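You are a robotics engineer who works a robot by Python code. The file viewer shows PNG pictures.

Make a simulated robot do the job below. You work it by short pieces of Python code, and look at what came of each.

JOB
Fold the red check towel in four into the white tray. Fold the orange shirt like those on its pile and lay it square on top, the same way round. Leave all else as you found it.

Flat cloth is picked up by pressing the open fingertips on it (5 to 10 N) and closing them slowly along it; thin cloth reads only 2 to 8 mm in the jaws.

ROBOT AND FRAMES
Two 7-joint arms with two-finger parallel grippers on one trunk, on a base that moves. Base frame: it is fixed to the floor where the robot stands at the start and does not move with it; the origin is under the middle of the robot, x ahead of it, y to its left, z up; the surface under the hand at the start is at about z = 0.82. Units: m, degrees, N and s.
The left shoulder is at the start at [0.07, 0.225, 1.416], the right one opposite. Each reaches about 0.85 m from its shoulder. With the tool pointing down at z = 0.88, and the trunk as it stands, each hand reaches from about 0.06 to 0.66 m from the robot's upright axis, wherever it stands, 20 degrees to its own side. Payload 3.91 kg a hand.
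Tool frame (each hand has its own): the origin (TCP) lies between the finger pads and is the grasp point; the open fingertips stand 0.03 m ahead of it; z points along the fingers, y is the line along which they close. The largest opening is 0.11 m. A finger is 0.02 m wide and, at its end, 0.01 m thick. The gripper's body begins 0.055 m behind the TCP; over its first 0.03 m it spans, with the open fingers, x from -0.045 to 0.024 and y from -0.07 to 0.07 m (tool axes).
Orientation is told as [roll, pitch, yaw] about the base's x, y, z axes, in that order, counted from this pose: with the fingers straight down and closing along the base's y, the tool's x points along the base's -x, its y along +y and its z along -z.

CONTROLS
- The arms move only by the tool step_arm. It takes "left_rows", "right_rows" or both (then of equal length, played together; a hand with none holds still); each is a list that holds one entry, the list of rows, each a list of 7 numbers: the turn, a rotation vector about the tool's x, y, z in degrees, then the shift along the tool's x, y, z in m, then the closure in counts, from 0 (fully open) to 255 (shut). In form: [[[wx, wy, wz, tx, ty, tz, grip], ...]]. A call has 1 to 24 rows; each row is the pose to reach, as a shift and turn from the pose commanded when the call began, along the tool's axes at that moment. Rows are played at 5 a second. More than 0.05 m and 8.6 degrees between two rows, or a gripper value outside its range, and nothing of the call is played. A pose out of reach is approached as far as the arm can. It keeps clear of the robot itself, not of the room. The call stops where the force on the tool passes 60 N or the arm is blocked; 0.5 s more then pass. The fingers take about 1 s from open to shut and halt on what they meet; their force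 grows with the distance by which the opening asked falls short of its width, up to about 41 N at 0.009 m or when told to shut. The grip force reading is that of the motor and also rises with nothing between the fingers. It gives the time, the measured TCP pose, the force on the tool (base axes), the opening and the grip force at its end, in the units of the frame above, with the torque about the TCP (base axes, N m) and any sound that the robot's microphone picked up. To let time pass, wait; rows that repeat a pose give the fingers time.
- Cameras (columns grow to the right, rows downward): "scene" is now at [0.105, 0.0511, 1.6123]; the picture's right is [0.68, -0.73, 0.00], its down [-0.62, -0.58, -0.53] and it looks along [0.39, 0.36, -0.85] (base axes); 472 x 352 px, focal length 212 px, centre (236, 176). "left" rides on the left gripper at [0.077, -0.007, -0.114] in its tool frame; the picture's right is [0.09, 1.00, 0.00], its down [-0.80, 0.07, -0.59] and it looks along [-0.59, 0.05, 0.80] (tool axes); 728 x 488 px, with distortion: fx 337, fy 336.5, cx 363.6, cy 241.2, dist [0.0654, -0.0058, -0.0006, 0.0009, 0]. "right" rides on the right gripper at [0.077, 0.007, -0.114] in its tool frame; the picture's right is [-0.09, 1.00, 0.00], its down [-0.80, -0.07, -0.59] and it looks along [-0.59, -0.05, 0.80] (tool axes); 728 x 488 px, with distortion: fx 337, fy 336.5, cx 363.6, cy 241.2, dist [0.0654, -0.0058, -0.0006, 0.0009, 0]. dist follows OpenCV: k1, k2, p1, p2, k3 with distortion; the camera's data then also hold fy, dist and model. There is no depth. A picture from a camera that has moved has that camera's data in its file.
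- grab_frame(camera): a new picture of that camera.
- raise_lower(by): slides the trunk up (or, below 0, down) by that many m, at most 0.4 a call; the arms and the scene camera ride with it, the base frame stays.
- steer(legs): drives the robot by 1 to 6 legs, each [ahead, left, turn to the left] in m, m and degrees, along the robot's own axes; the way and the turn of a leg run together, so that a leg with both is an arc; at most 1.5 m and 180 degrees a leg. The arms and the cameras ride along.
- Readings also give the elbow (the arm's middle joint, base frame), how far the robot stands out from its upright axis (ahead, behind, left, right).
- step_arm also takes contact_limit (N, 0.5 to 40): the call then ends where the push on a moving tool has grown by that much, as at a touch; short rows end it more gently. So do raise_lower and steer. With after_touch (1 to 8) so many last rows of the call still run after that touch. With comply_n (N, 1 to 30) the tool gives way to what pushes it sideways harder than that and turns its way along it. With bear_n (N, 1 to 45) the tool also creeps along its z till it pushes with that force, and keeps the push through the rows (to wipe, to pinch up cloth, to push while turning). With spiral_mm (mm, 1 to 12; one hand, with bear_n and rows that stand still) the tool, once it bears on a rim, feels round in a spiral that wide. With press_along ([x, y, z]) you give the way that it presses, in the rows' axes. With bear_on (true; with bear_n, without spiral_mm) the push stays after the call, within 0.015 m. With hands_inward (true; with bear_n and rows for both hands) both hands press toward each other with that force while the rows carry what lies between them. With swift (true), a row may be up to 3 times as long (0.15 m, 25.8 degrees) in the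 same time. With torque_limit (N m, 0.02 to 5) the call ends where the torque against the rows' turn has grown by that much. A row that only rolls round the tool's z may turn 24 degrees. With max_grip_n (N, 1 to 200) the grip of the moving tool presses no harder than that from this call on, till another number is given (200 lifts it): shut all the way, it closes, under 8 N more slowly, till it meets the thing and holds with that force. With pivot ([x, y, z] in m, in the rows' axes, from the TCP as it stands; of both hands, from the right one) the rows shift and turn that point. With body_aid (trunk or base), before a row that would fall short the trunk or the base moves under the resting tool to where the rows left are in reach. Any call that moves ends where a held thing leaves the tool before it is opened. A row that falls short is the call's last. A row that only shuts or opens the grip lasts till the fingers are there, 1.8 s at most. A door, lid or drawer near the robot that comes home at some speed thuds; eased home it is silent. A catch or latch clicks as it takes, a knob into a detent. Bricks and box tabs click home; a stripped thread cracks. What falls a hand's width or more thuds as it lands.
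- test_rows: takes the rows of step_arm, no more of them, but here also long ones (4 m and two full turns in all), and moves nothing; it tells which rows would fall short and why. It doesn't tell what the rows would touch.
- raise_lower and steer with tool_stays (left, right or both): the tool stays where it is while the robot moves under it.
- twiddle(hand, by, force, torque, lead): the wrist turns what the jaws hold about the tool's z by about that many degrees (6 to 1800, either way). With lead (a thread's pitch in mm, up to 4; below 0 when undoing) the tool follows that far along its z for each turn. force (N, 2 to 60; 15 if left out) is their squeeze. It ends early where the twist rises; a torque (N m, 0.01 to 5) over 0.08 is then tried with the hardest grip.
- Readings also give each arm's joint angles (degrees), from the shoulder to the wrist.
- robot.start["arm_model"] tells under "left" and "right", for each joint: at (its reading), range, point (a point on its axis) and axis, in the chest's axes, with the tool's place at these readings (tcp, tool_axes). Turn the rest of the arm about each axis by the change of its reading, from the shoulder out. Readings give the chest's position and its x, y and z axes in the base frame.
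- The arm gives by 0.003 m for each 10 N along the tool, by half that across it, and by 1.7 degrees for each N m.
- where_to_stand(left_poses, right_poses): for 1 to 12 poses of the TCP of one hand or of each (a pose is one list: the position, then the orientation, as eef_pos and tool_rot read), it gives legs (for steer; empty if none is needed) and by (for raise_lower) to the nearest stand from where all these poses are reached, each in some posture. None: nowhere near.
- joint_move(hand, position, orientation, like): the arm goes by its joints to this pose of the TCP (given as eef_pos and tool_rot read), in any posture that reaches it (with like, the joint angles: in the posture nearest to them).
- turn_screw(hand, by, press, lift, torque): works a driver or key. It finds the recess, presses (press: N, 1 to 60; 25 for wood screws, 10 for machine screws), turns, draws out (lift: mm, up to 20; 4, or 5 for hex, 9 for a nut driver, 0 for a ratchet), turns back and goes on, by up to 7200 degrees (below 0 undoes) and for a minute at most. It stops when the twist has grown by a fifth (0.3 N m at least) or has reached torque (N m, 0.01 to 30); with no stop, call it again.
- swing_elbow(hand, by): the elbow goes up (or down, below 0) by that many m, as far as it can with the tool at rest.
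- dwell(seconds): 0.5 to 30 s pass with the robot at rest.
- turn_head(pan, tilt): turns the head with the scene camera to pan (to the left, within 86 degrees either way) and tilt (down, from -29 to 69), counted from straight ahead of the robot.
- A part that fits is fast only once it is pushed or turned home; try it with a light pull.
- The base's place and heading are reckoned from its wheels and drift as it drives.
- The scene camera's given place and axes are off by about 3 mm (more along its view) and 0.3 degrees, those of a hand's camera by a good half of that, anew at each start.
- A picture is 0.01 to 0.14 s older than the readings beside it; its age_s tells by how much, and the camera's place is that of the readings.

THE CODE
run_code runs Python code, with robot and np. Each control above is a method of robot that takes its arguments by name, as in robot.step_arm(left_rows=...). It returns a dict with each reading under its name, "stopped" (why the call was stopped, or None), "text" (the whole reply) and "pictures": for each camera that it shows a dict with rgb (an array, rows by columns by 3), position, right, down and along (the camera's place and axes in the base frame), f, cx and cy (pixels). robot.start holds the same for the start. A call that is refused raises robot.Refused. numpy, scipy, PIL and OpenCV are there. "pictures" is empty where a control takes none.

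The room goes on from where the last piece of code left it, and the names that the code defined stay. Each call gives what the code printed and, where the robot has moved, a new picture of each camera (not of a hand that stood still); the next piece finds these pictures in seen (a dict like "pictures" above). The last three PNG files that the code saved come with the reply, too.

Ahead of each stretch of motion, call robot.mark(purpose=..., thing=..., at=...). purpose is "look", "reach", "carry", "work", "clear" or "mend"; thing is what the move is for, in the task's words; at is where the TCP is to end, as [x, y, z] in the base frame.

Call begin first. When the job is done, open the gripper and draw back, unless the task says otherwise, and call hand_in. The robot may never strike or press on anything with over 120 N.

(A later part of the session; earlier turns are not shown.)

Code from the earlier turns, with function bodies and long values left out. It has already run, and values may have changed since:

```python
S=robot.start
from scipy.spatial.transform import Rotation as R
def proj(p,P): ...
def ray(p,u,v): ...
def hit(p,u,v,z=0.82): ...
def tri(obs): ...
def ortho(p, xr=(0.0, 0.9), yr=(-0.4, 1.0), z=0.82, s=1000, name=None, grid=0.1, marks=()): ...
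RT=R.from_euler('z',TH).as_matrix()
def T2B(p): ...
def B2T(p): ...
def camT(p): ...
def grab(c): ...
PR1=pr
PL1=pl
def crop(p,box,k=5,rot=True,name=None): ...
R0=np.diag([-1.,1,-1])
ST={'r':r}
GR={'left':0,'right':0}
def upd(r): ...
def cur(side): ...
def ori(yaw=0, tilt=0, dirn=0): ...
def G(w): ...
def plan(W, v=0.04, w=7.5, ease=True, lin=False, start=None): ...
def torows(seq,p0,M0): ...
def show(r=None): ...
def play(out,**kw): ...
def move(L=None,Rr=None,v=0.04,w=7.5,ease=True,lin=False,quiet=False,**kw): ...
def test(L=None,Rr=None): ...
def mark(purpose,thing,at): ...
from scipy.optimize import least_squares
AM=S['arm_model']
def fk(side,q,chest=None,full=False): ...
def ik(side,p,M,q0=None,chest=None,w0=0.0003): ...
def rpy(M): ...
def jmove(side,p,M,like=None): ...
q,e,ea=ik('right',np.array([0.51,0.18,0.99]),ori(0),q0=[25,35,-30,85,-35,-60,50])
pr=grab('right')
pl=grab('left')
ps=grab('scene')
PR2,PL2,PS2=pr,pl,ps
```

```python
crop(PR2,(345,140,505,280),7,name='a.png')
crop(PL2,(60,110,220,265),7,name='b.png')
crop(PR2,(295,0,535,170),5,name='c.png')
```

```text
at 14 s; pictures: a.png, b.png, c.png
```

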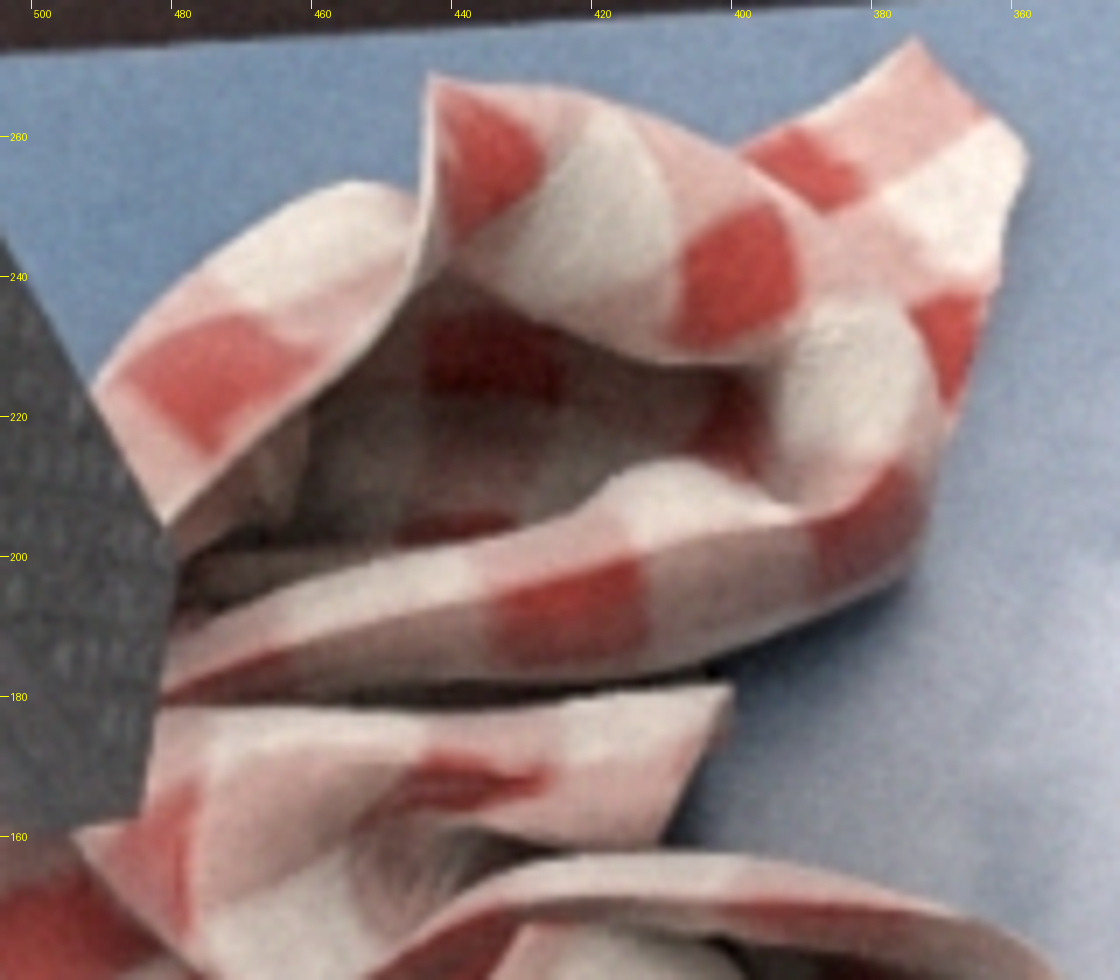

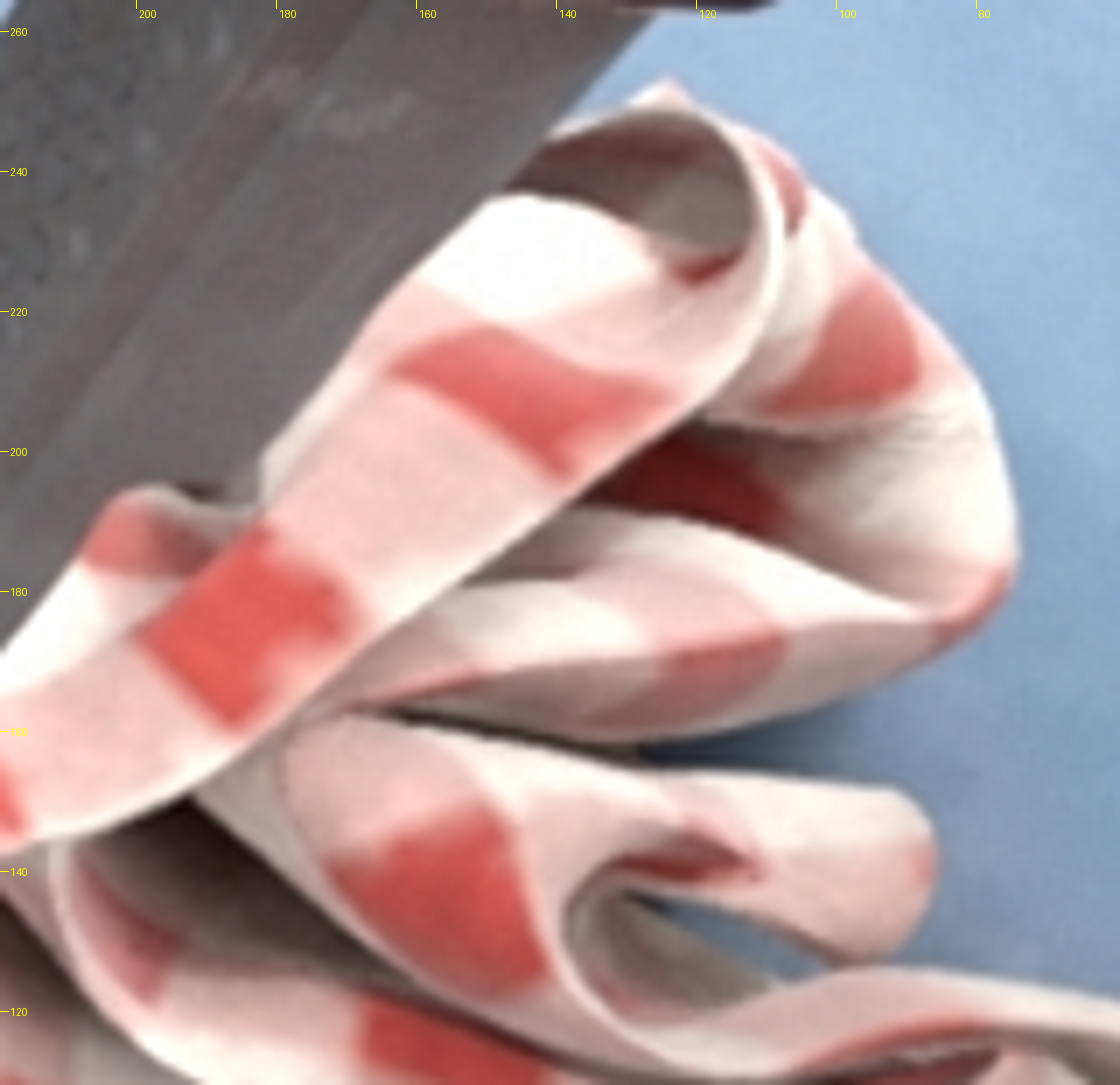

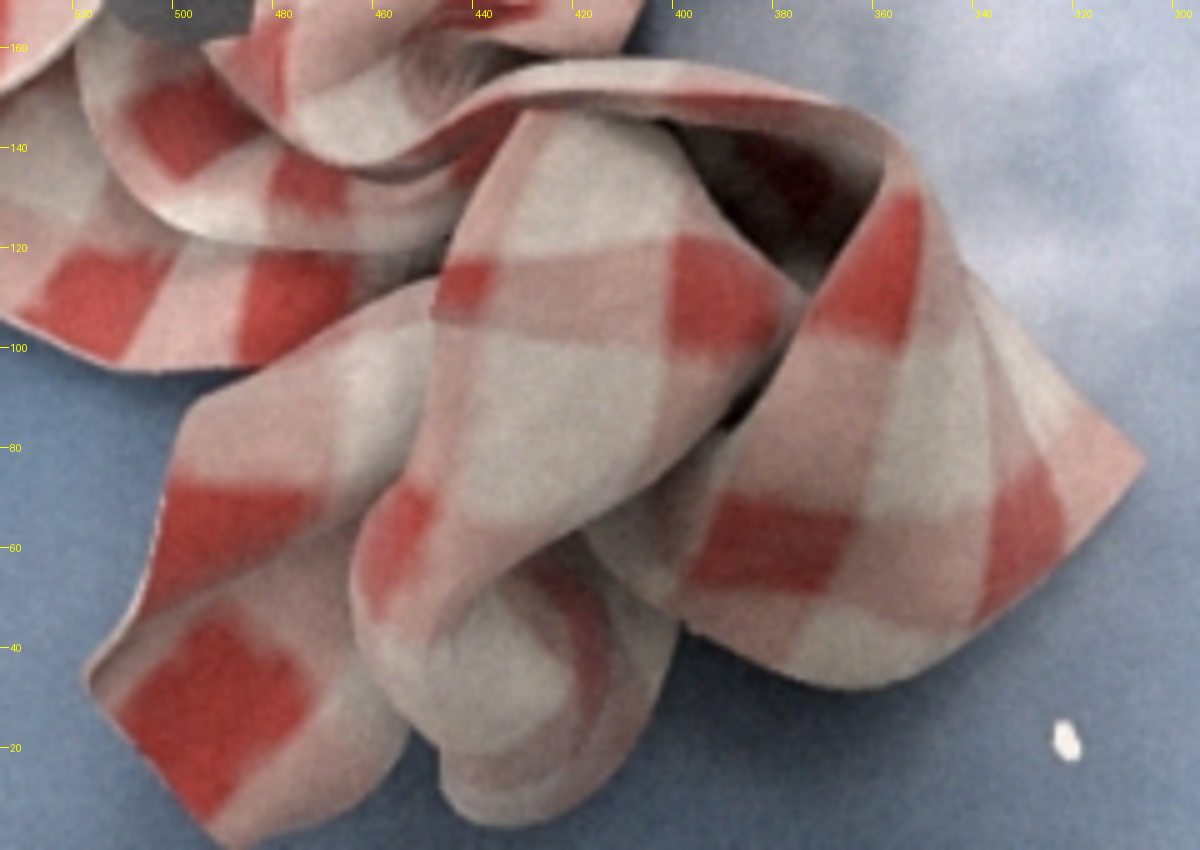

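```python
print(tri([(PR2,373.5,274),(PL2,124,253)]), hit(PR2,373.5,274,0.823))
print('table',tri([(PR2,321.5,21),(PR1,266,171)]),tri([(PR2,285,188),(PR1,251.5,259.5)]))
t=test(L=[([0.48,0.50,1.12],ori(-60,40,-60))],Rr=[([0.655,0.177,1.0],ori(-13)),([0.667,0.177,0.97],ori(-13))])
```

```text
(array([0.68564202, 0.1749516 , 0.82472105]), [array([0.1, 1.6]), array([ 0.3, -1.7])]) [0.6848324  0.17496144 0.823     ]
table (array([0.44881729, 0.15517672, 0.82092146]), [array([-1. , -0.7]), array([0.6, 0.2])]) (array([0.57172292, 0.10012203, 0.82145217]), [array([-0.8, -0.4]), array([0.6, 0.2])])
Traceback (most recent call last):
  File "code12", line 4, in <module>
    t=test(L=[([0.48,0.50,1.12],ori(-60,40,-60))],Rr=[([0.655,0.177,1.0],ori(-13)),([0.667,0.177,0.97],ori(-13))])
  File "code7", line 87, in test
    t=robot.test_rows(**a);print(t['text']);return t
Refused: give rows for one hand, or as many for the one as for the other
at 14 s; pictures: none, as the robot has not moved
```

```python
t=test(L=[([0.48,0.50,1.12],ori(-60,40,-60))],Rr=[([0.655,0.177,1.02],ori(-13))])
if 'every row' in t['text']:
    mark('reach','red check towel',[0.668,0.179,0.85])
    move(L=[([0.48,0.50,1.12],ori(-60,40,-60),0)],Rr=[([0.655,0.177,1.02],ori(-13),G(0.04))])
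    upd(robot.raise_lower(by=-0.12));show()
    pr=grab('right')
    ortho(pr,xr=(0.58,0.76),yr=(0.08,0.28),s=5000,z=0.822,name='a.png',grid=0.02)
```

```text
every row is in reach
left [0.4796 0.5006 1.1206] z [ 0.32 -0.56 -0.76] y [ 0.86  0.5  -0.  ] F [ 1.4 -1.  -1.2] gap 0.1099 gf 0.0 q [77, 75, -92, 115, -40, 6, 67]
right [0.6553 0.1777 1.0202] z [ 0. -0. -1.] y [ 0.22  0.97 -0.  ] F [-1.2 -0.6 -1.2] gap 0.0403 gf 0.1 q [46, -6, -5, 46, -17, -91, 38]
t 16.8 chest z 1.4153 stopped None ["left joints allow a turn about the tool's z of: [240.0, -100.0]", "right joints allow a turn about the tool's z of: [210.0, -250.0]"]
left [0.4791 0.4997 1.0011] z [ 0.32 -0.56 -0.76] y [ 0.86  0.5  -0.  ] F [ 1.4 -1.  -0.4] gap 0.1099 gf 0.0 q [80, 75, -96, 115, -39, 6, 68]
right [0.6549 0.1781 0.9008] z [ 0. -0. -1.] y [ 0.22  0.97 -0.  ] F [-0.  -0.1  0.2] gap 0.0403 gf 0.0 q [46, -6, -5, 45, -18, -91, 39]
t 18.8 chest z 1.2954 stopped None []
at 19 s; pictures: scene, right, left, a.png
```

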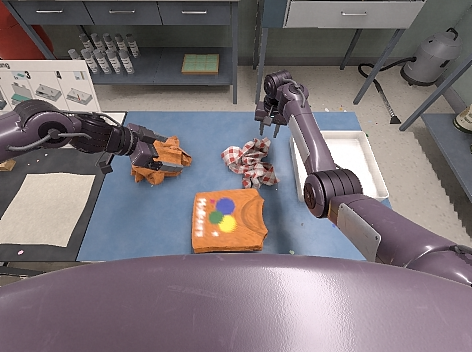

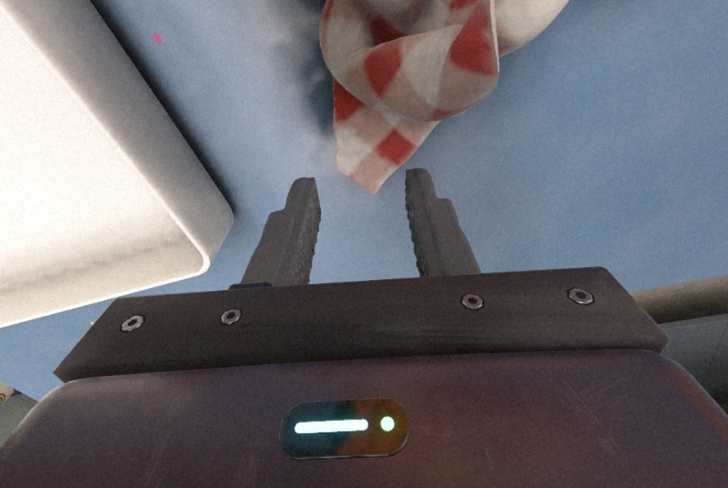

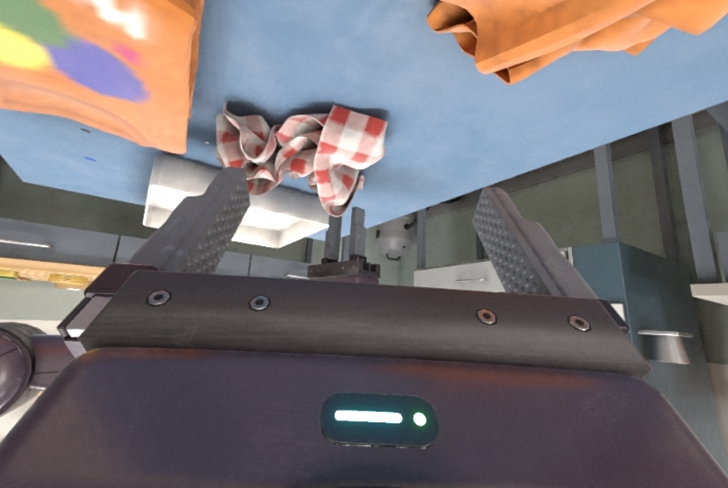

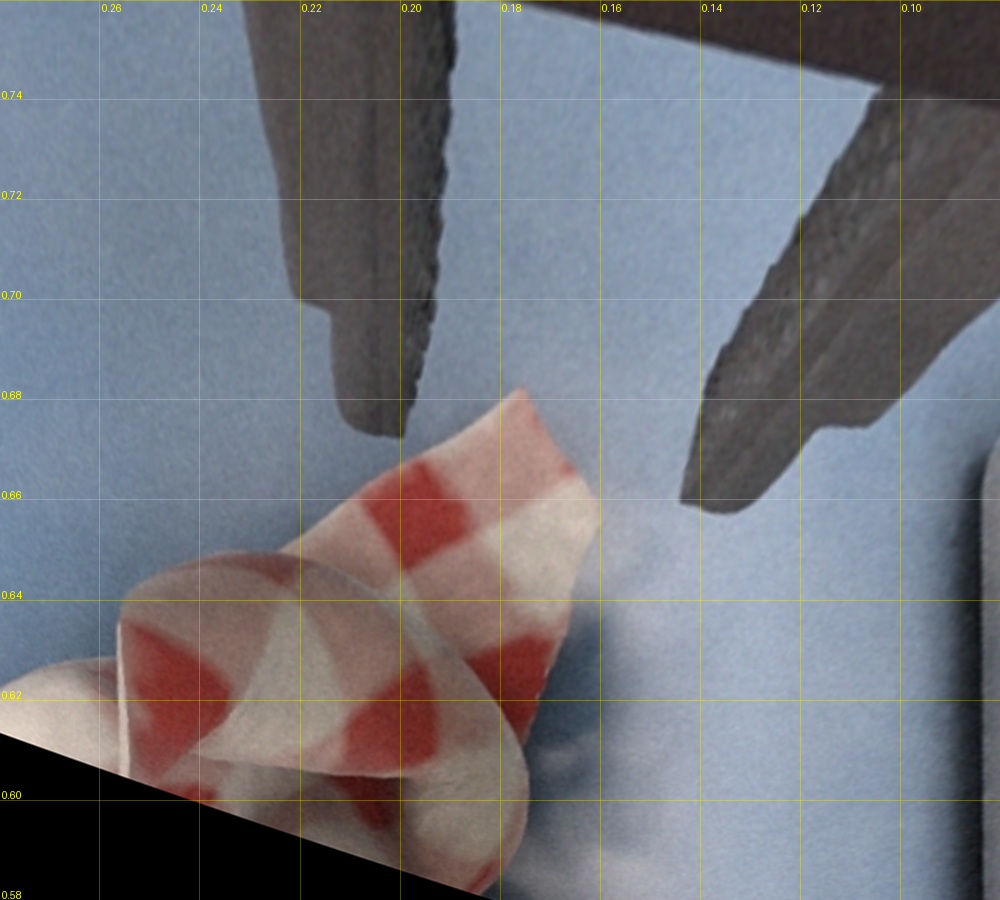

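```python
pl=grab('left');PL3=pl;PR3=pr
crop(pl,(205,90,400,230),6,name='a.png')
crop(pr,(300,60,460,210),6,name='b.png')
print(tri([(pr,375,194),(PR2,373.5,274),(PL2,124,253)]))
```

```text
(array([0.68214963, 0.17660976, 0.8272196 ]), [array([-0.5,  3.4]), array([1.4, 0.7]), array([-0.6, -2.7])])
at 19 s; pictures: a.png, b.png
```

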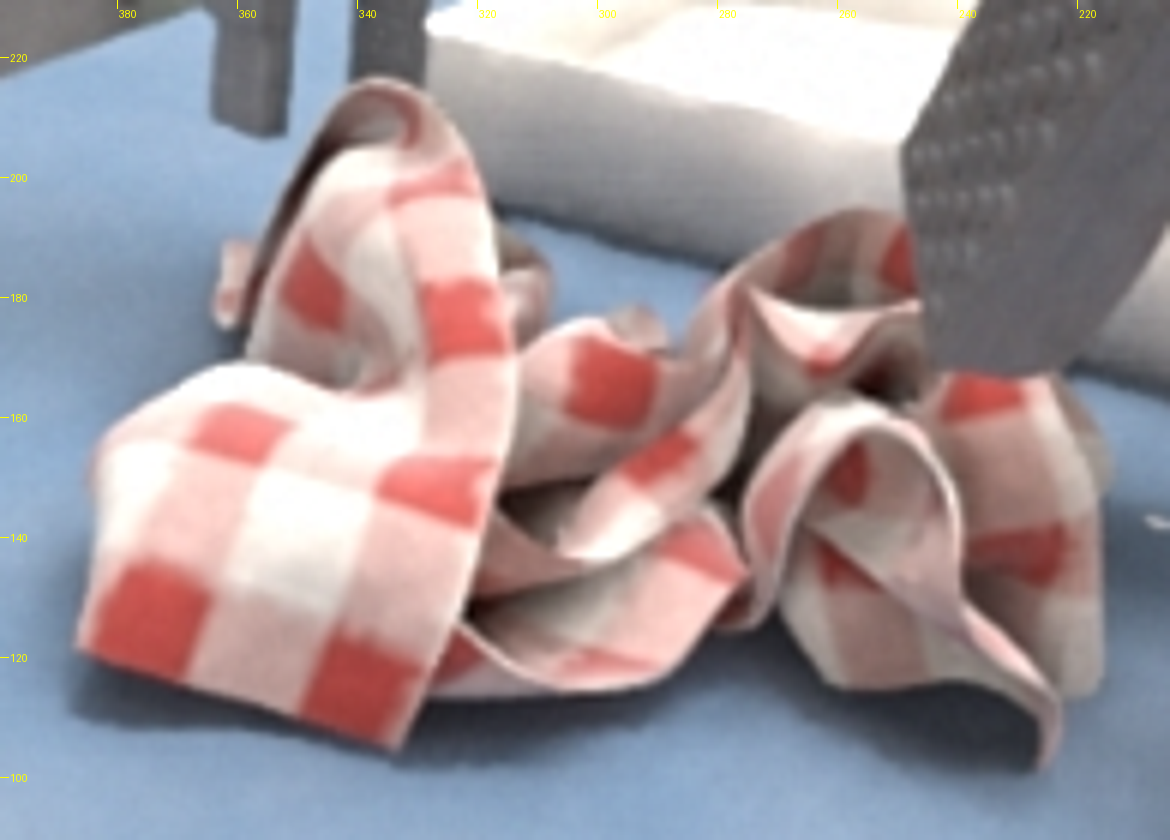

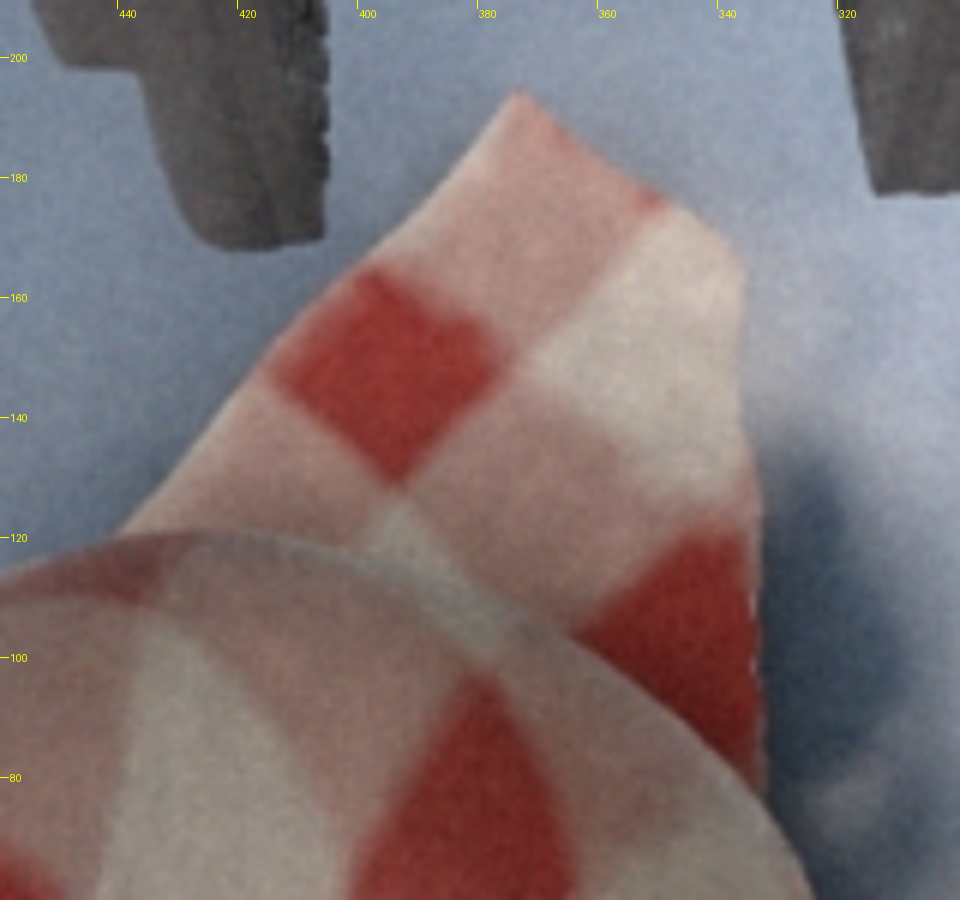

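```python
ZT=0.821
def pinch(sides,n=6,still=3,k=6,gend=255):
    a={}
    for s in sides:
        gs=[GR[s]]*still+list(np.linspace(GR[s],gend,k+1)[1:])+[gend]*2
        a[s+'_rows']=[[[0,0,0,0,0,0,float(g)] for g in gs]]
        GR[s]=gend
    r=upd(robot.step_arm(bear_n=n,**a));show(r);return r
mark('reach','red check towel',[0.667,0.178,0.852])
move(Rr=[([0.667,0.178,0.875],ori(-13),G(0.036)),([0.667,0.178,0.856],None,G(0.036))],v=0.02)
pinch(['right'])
```

```text
left [0.4795 0.4996 1.0005] z [ 0.32 -0.56 -0.76] y [ 0.86  0.5  -0.  ] F [ 2.3 -0.5 -0.7] gap 0.1099 gf 0.0 q [80, 75, -96, 115, -39, 6, 68]
right [0.6664 0.1778 0.8563] z [ 0.  0. -1.] y [0.22 0.97 0.01] F [ 1.4 -0.7 -0.2] gap 0.0363 gf 0.1 q [52, -6, -7, 28, -15, -80, 37]
t 20.8 chest z 1.2954 stopped None ["right joints allow a turn about the tool's z of: [180.0, -220.0]"]
left [0.4792 0.4995 1.0005] z [ 0.32 -0.56 -0.76] y [ 0.86  0.5  -0.  ] F [ 1.7 -0.9 -0.5] gap 0.1099 gf 0.1 q [80, 75, -96, 115, -39, 6, 68]
right [0.6671 0.1784 0.8516] z [ 0.  0. -1.] y [0.22 0.98 0.01] F [ 1.1 -0.6  5.9] gap 0.0022 gf 40.6 q [53, -6, -8, 25, -14, -78, 36]
t 24.1 chest z 1.2954 stopped None ["right joints allow a turn about the tool's z of: [170.0, -220.0]"]
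at 24 s; pictures: scene, right
```

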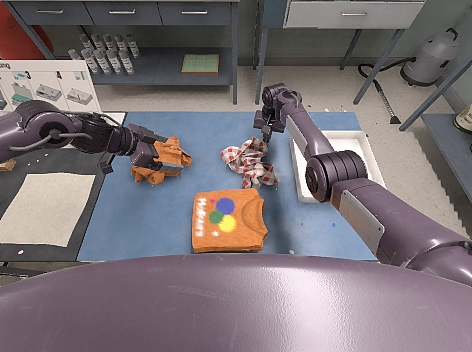

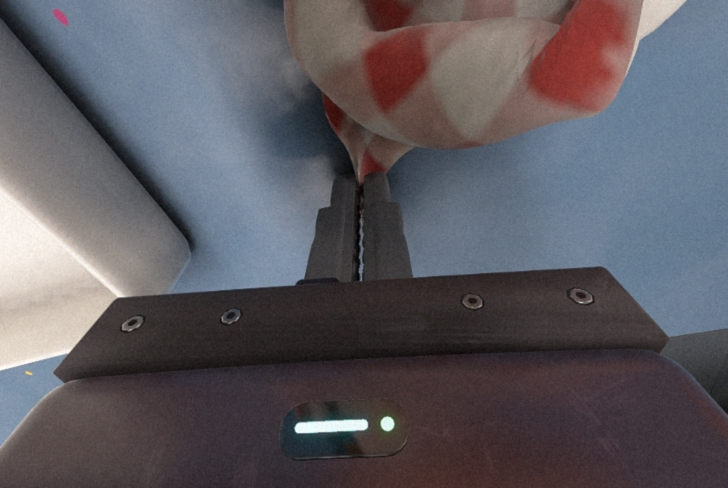

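```python
W=[([0.655,0.185,0.93],ori(-10,8),255),([0.61,0.22,1.10],ori(0,35),255),([0.58,0.24,1.29],ori(0,65),255)]
t=test(Rr=W)
if 'every row' in t['text']:
    mark('work','red check towel',W[-1][0])
    move(Rr=W,v=0.035)
    pl=grab('left');ps=grab('scene');pr=grab('right')
    crop(pl,(100,0,600,300),3,name='a.png')
    crop(ps,(170,20,330,220),6,rot=False,name='b.png')
```

```text
every row is in reach
left [0.4801 0.4997 1.0004] z [ 0.32 -0.56 -0.76] y [ 0.86  0.5  -0.  ] F [-0.6 -2.2 -0.8] gap 0.1099 gf 0.1 q [80, 75, -96, 115, -39, 6, 68]
right [0.5815 0.2393 1.2861] z [ 0.9  -0.   -0.43] y [ 0.    1.   -0.01] F [-0.6  0.9 -2.3] gap 0.0022 gf 41.0 q [45, 8, -28, 117, -25, -96, 54]
t 28.2 chest z 1.2958 stopped None ["right joints allow a turn about the tool's z of: [180.0, -40.0]"]
at 29 s; pictures: scene, right, a.png, b.png
```

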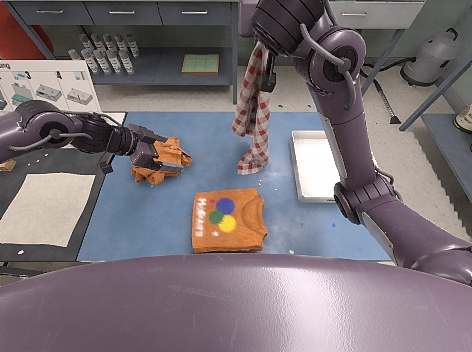

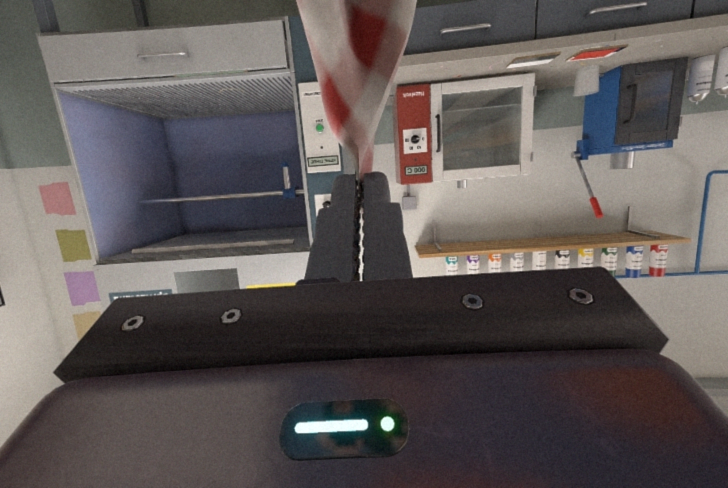

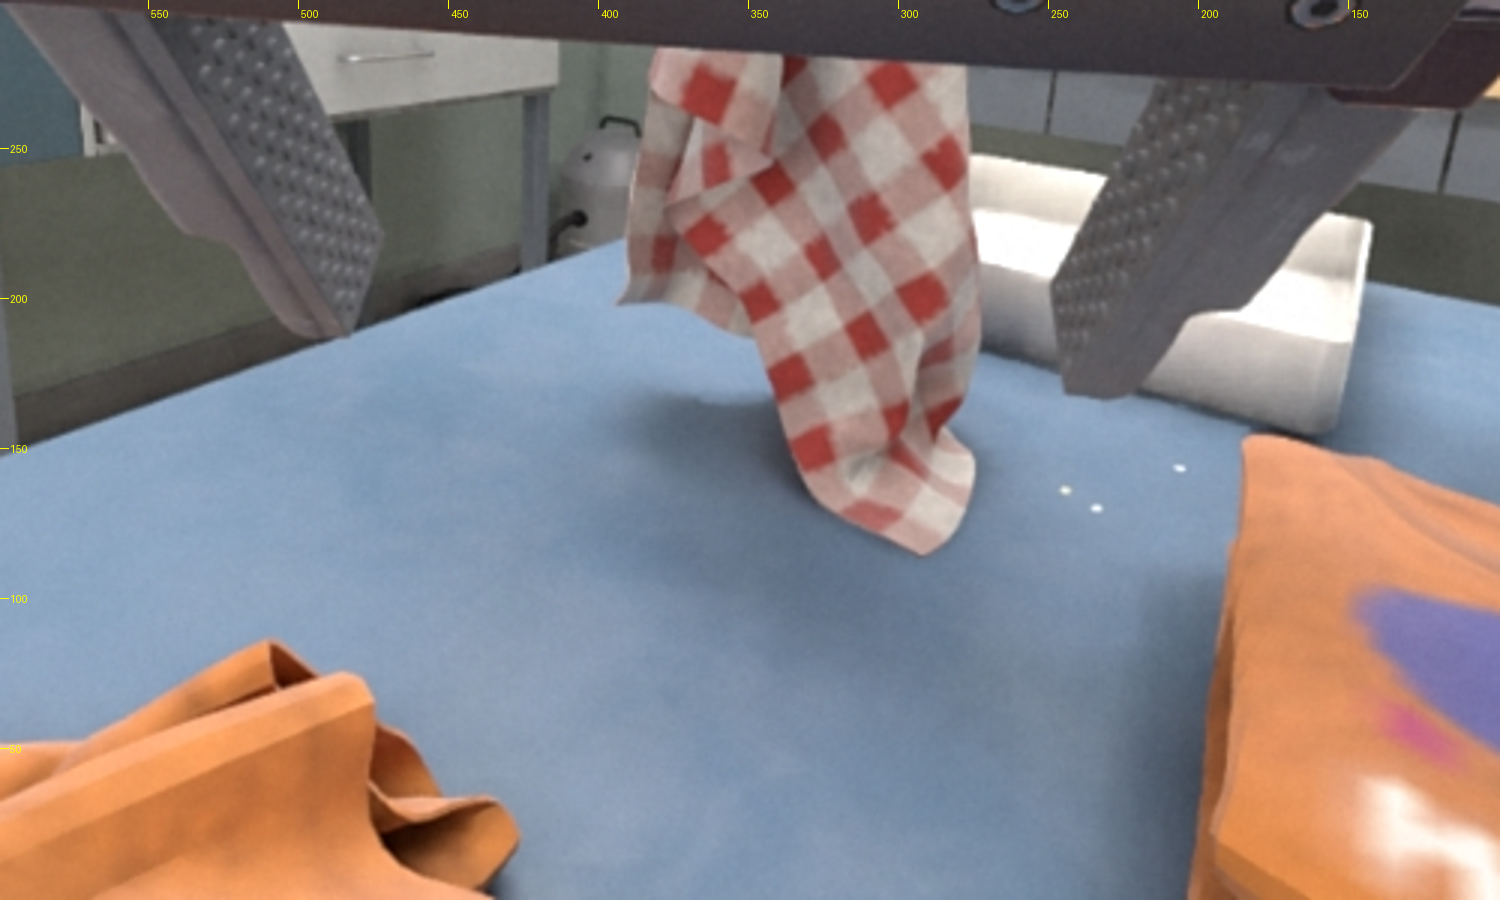

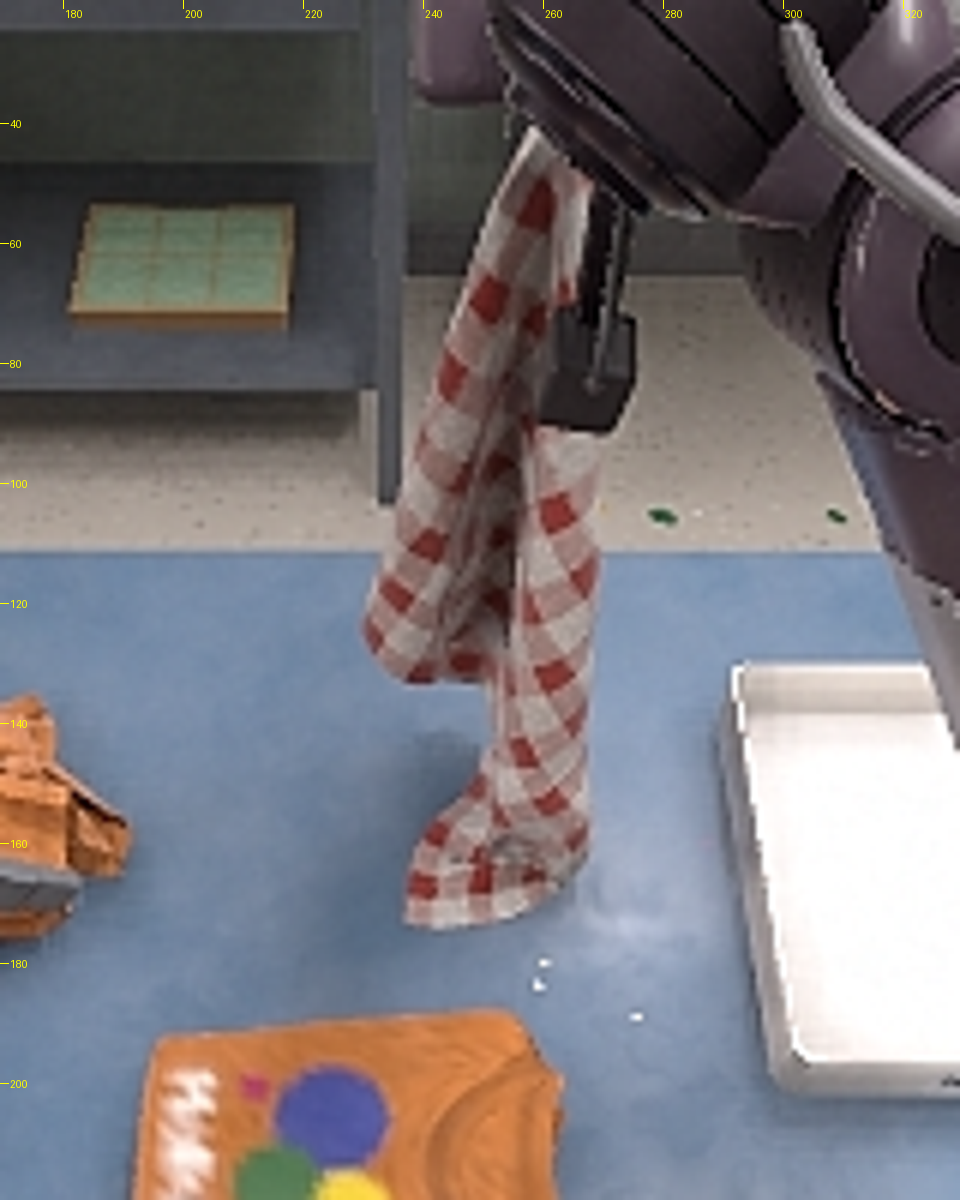

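```python
PL4,PS4=pl,ps
W=[([0.52,0.43,1.02],ori(-60,62,-60),G(0.07))]
t=test(L=W)
if 'every row' in t['text']:
    mark('reach','red check towel',W[-1][0])
    move(L=W,v=0.03)
    pl=grab('left');ps=grab('scene');PL5,PS5=pl,ps
    crop(pl,(200,0,540,290),4,name='a.png')
    crop(ps,(210,60,290,180),10,rot=False,name='b.png')
```

```text
every row is in reach
left [0.5195 0.4306 1.0199] z [ 0.43 -0.76 -0.48] y [0.87 0.49 0.  ] F [ 2.  -1.4 -1.2] gap 0.0699 gf 0.0 q [69, 69, -94, 111, -14, 11, 66]
right [0.5811 0.2396 1.2863] z [ 0.9  -0.   -0.43] y [ 0.    1.   -0.01] F [-0.8  1.  -2.2] gap 0.0022 gf 41.0 q [45, 8, -28, 117, -25, -96, 54]
t 32.1 chest z 1.2958 stopped None ["left joints allow a turn about the tool's z of: [250.0, -110.0]"]
at 32 s; pictures: scene, left, a.png, b.png
```

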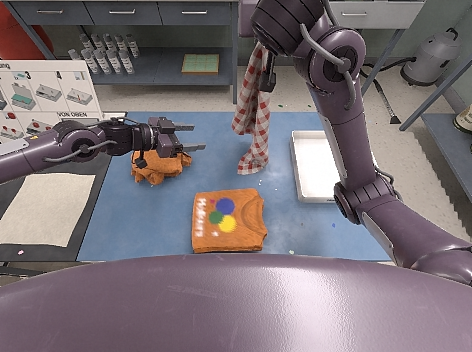

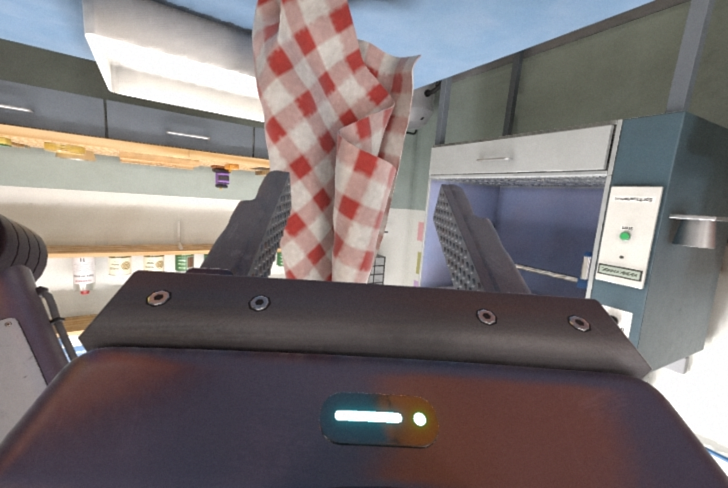

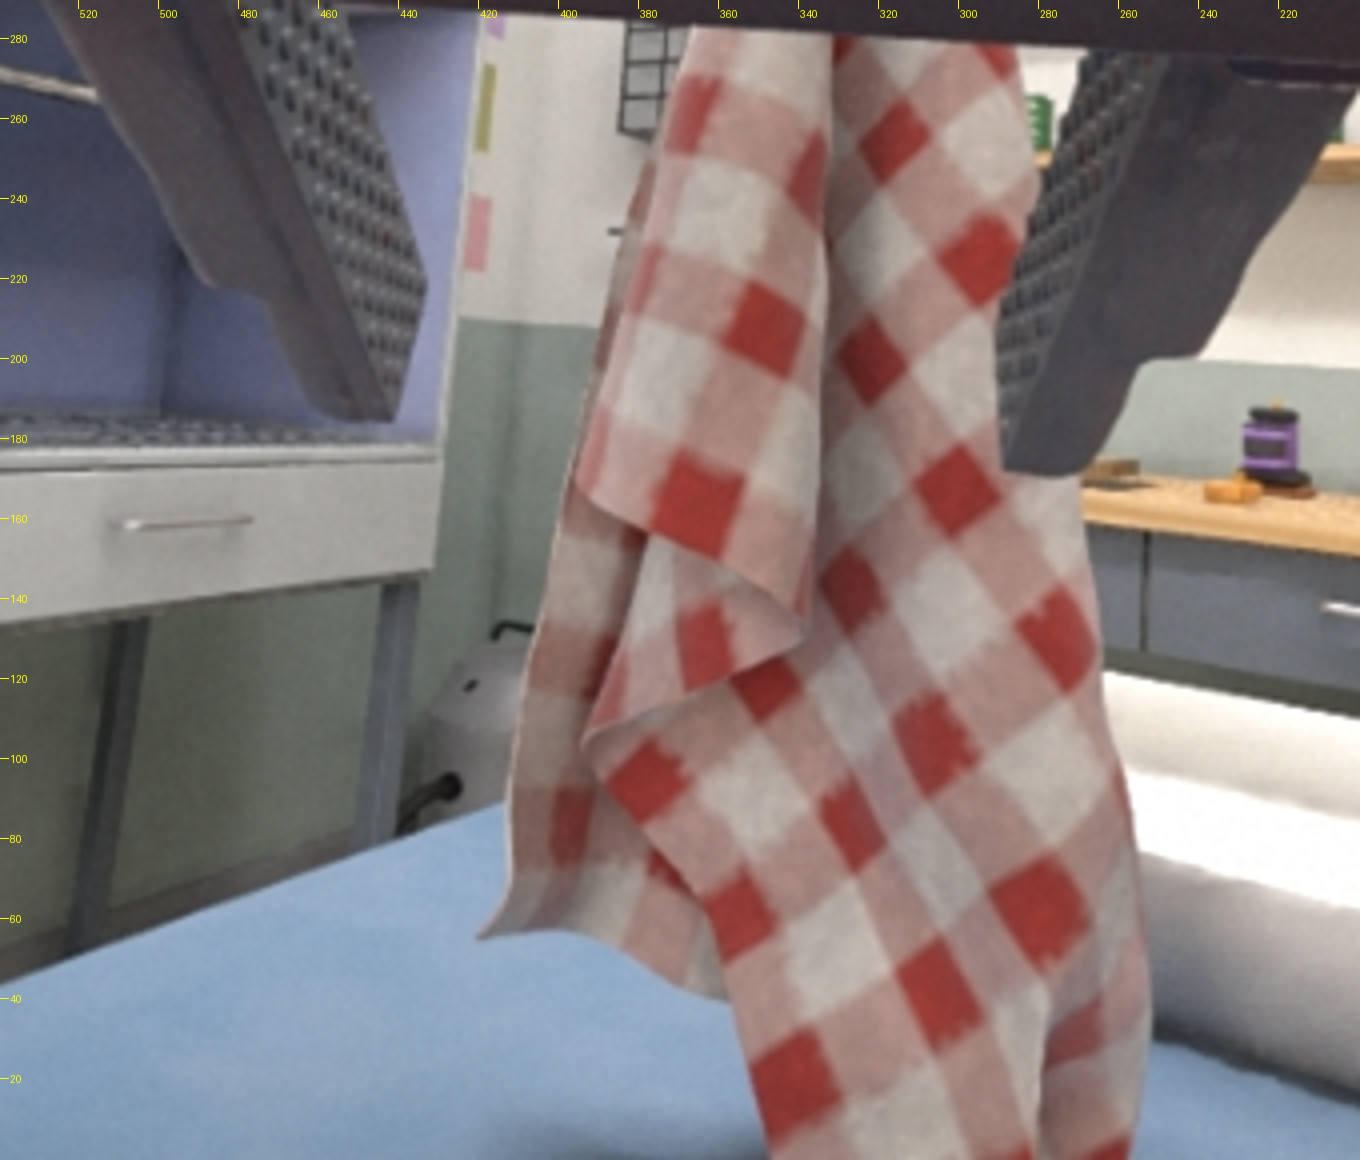

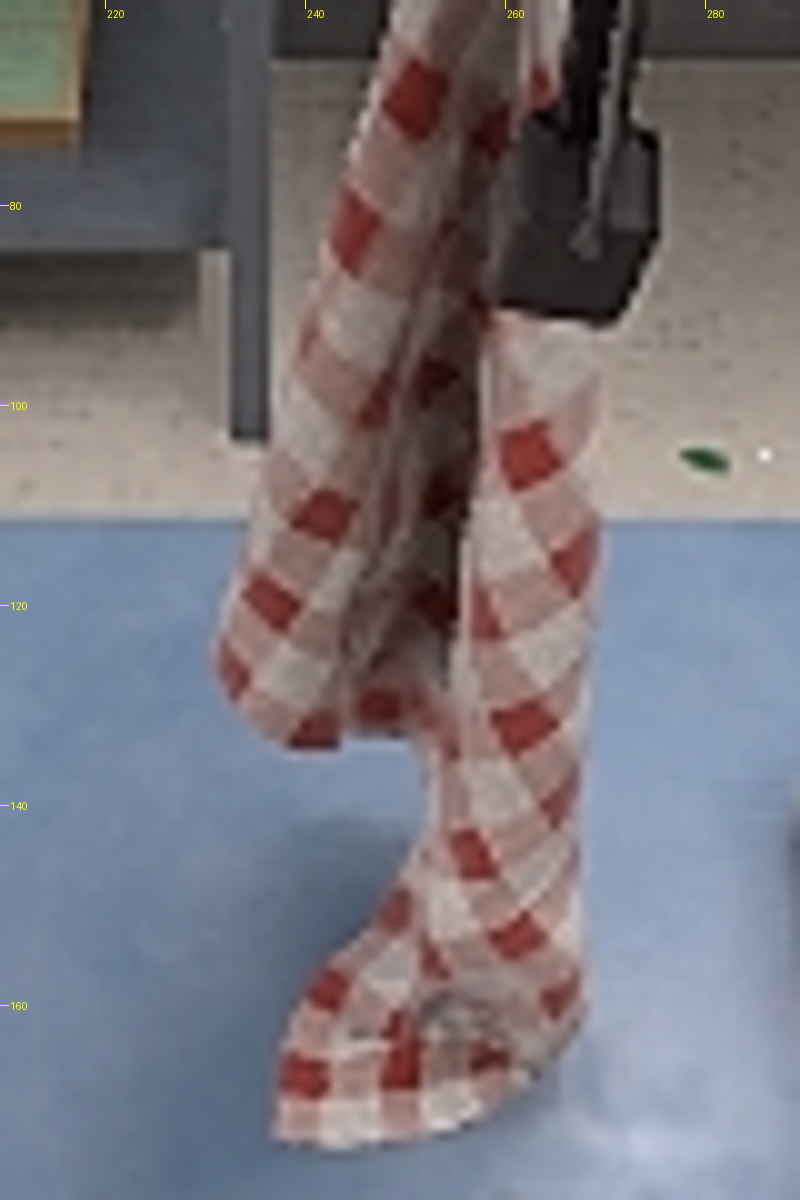

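```python
print('red2',tri([(PL5,365,164),(PL4,363,268)]),tri([(PL5,365,164),(PL4,363,268),(PS5,232.5,127)]))
print('fold',tri([(PL5,339,131),(PL4,342,246)]))
print('fold2',tri([(PL5,393.5,104),(PL4,377.5,231)]))
print('red edge end',tri([(PL5,395,168),(PL4,382.5,269)]))
print('white corner',tri([(PL5,420,55),(PL4,393.5,198.5)]))
print('bottom',hit(PL4,292,115,0.822),hit(PS5,237,173.5,0.822))
print(PL5['position'],PL4['position'],PS5['position'])
crop(PL5,(320,90,430,260),7,name='a.png')
crop(PL4,(325,190,405,290),10,name='b.png')
```

```text
red2 (array([0.57039197, 0.35559531, 0.98910395]), [array([7.1, 3.4]), array([-5.2, -2.4])]) (array([0.59733406, 0.3110179 , 0.98166047]), [array([ 5.2, -1. ]), array([-6.4, -1.4]), array([-0.4, -1. ])])
fold (array([0.54001569, 0.3712007 , 0.97560141]), [array([5.4, 5.4]), array([-3.6, -3.5])])
fold2 (array([0.79316617, 0.0676115 , 0.85606588]), [array([ 1.4, -0.2]), array([-1.1,  0.1])])
red edge end (array([0.60670372, 0.33827579, 0.98550532]), [array([4.8, 0.2]), array([-3.6, -0.1])])
white corner (array([0.78873507, 0.12538054, 0.80135486]), [array([-0.1,  1. ]), array([ 0. , -0.7])])
bottom [0.5174188  0.28580057 0.822     ] [0.51554727 0.2943604  0.822     ]
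[0.4464152  0.54600884 1.007     ] [0.40835351 0.61030968 1.0385    ] [0.12258101 0.29728104 1.4899    ]
at 32 s; pictures: a.png, b.png
```

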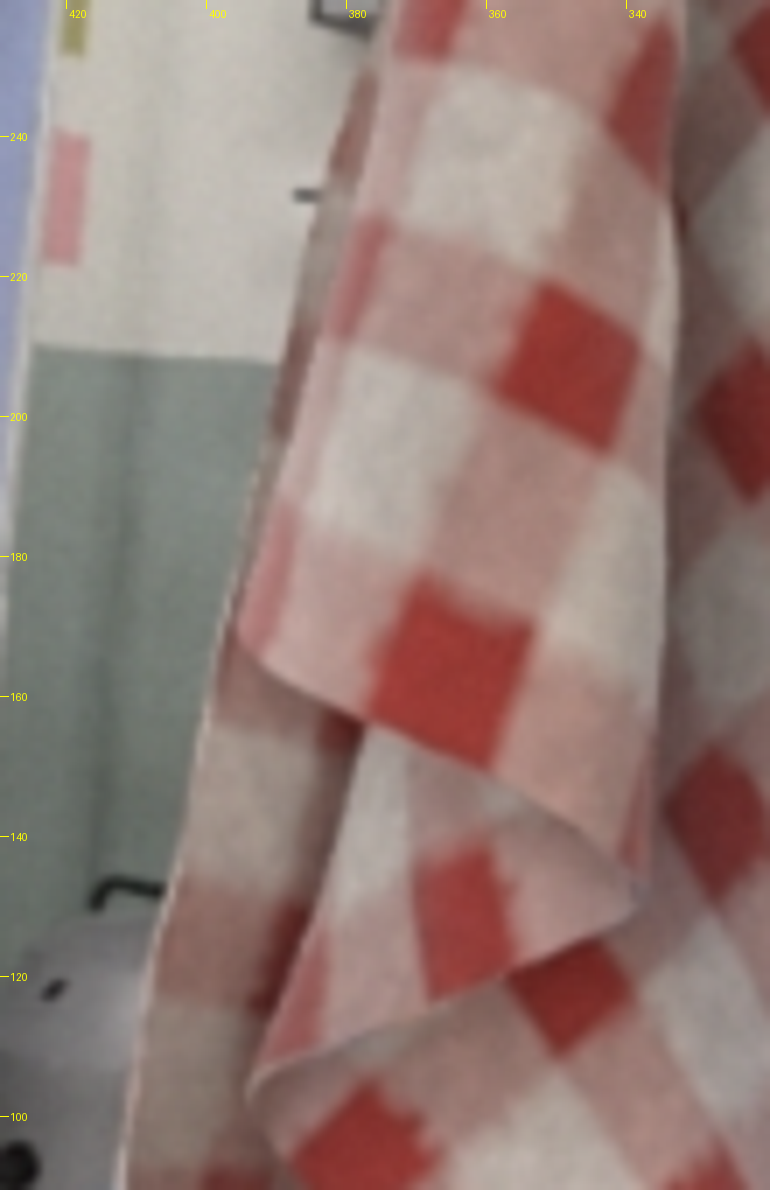

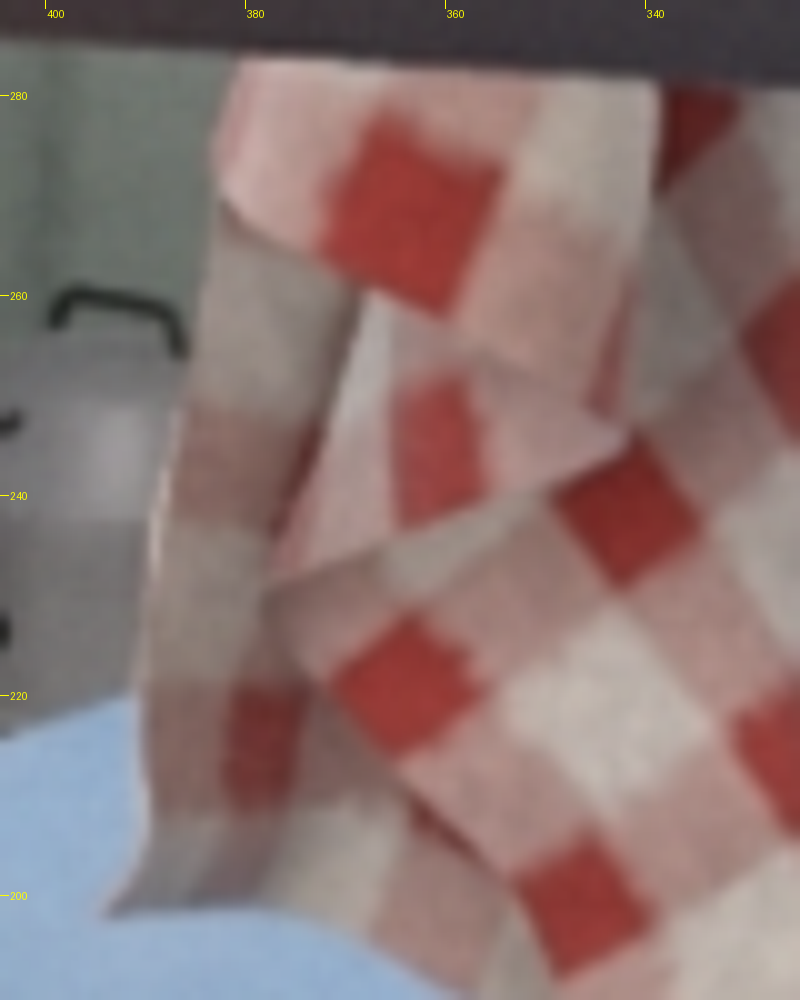

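```python
print('fold1',tri([(PL5,339,131),(PS5,243,133)]))
print('fold2',tri([(PL5,393.5,104),(PS5,252,131)]))
def tip(p,M,k=0.025): return np.asarray(p,float)-k*M[:,2]
WR=[(tip([0.60-0.06*f,0.24,1.275],ori(100*f,65-15*f,100*f)),ori(100*f,65-15*f,100*f),255) for f in(0.25,0.5,0.75,1)]
WL=[([0.52+0.05*f,0.43+0.02*f,1.02-0.02*f],ori(-60-35*f,62,-60-35*f),G(0.06)) for f in(0.25,0.5,0.75,1)]
t=test(L=WL,Rr=WR)
```

```text
fold1 (array([0.58792456, 0.27499973, 0.95600821]), [array([1.9, 2. ]), array([0.2, 0.7])])
fold2 (array([0.65495664, 0.24351225, 0.90729508]), [array([-6.5, -6.7]), array([-0.8, -2.5])])
right hand would fall short: row 2, 3, 4 (row 2: the arm would meet the robot's body; short by 0.011 m and 24.0 degrees; another posture of the arm reaches the last pose; with body_aid the robot looks for a place from which the rows are in reach)
at 32 s; pictures: scene
```

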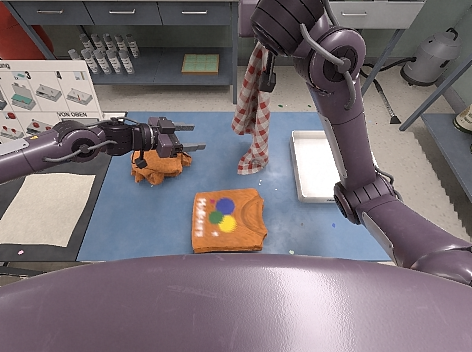

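```python
def swivel(side,pts):
    sh,el,wr=pts[1],pts[3],pts[4]
    a=(wr-sh)/np.linalg.norm(wr-sh);e=el-sh;e=e-a*(e@a)
    dn=np.array([0,0,-1.]);dn=dn-a*(dn@a);dn/=np.linalg.norm(dn)
    o=np.cross(a,dn)*(1 if side=='left' else -1)
    return np.degrees(np.arctan2(e@o,e@dn))
def iks(side,p,M,psi,q0=None,chest=None):
    rg=np.array(AM[side]['range'])
    if q0 is None:q0=np.array([30+psi*0.4,psi*0.6,-psi*0.8-5,90,-30,-50,40])
    def f(q):
        a,B,pts=fk(side,q,chest,True)
        return np.r_[(a-p)*10,R.from_matrix(M.T@B).as_rotvec()*2,(swivel(side,pts)-psi)*0.02]
    s=least_squares(f,q0,max_nfev=60);q=s.x
    m=np.min(np.minimum(q-rg[:,0],rg[:,1]-q))
    return q,np.linalg.norm(f(q)),m
def scan(side,p,M,chest=None,ps=(0,20,40,60,80,100)):
    for psi in ps:
        q,e,m=iks(side,np.asarray(p,float),M,psi,chest=chest)
        print('   psi',psi,np.round(q).astype(int),'err %.2f margin %.0f'%(e,m))
for s in('left','right'):print(s,swivel(s,fk(s,ST['r'][s+'_joint angles'],full=True)[2]))
print('now');scan('right',*cur('right'))
for w in WR[1::2]:
    print(np.round(w[0],2));scan('right',w[0],w[1])
```

```text
left 98.45908165533758
right 24.90391703686459
now
   psi 0 [  46  -11  -11  109  -81 -105   87] err 0.00 margin 3
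   psi 20 [ 45   4 -24 115 -40 -97  64] err 0.00 margin 18
   psi 40 [ 50  16 -42 116  13 -96  31] err 0.00 margin 19
   psi 60 [  83   17  -52  103 -114  -63  166] err 0.00 margin -30
   psi 80 [ 97  24 -70 106 -98 -51 166] err 0.00 margin -14
   psi 100 [114  27 -89 109 -85 -40 170] err 0.00 margin -1
[0.56 0.22 1.29]
   psi 0 [  60    5    3  100 -116  -40   89] err 0.00 margin -32
   psi 20 [  60   20  -10  103 -100  -27   89] err 0.00 margin -16
   psi 40 [ 66  34 -26 106 -84 -16  91] err 0.00 margin -0
   psi 60 [ 78  47 -45 109 -69  -5  97] err 0.00 margin 15
   psi 80 [ 99  55 -74 111 -53   3 104] err 0.00 margin 31
   psi 100 [ 127   55 -109  113  -35    9  112] err 0.00 margin 31
[0.54 0.22 1.29]
   psi 0 [  82    6    1   50 -128  -20   43] err 0.00 margin -44
   psi 20 [  82   15  -17   56 -118   -3   37] err 0.00 margin -34
   psi 40 [  86   23  -36   61 -108   15   35] err 0.00 margin -24
   psi 60 [ 94  30 -56  66 -97  32  36] err 0.00 margin -13
   psi 80 [105  36 -78  72 -82  48  42] err 0.00 margin 2
   psi 100 [ 119   39 -104   80  -56   60   58] err 0.00 margin 28
at 32 s; pictures: none, as the robot has not moved
```

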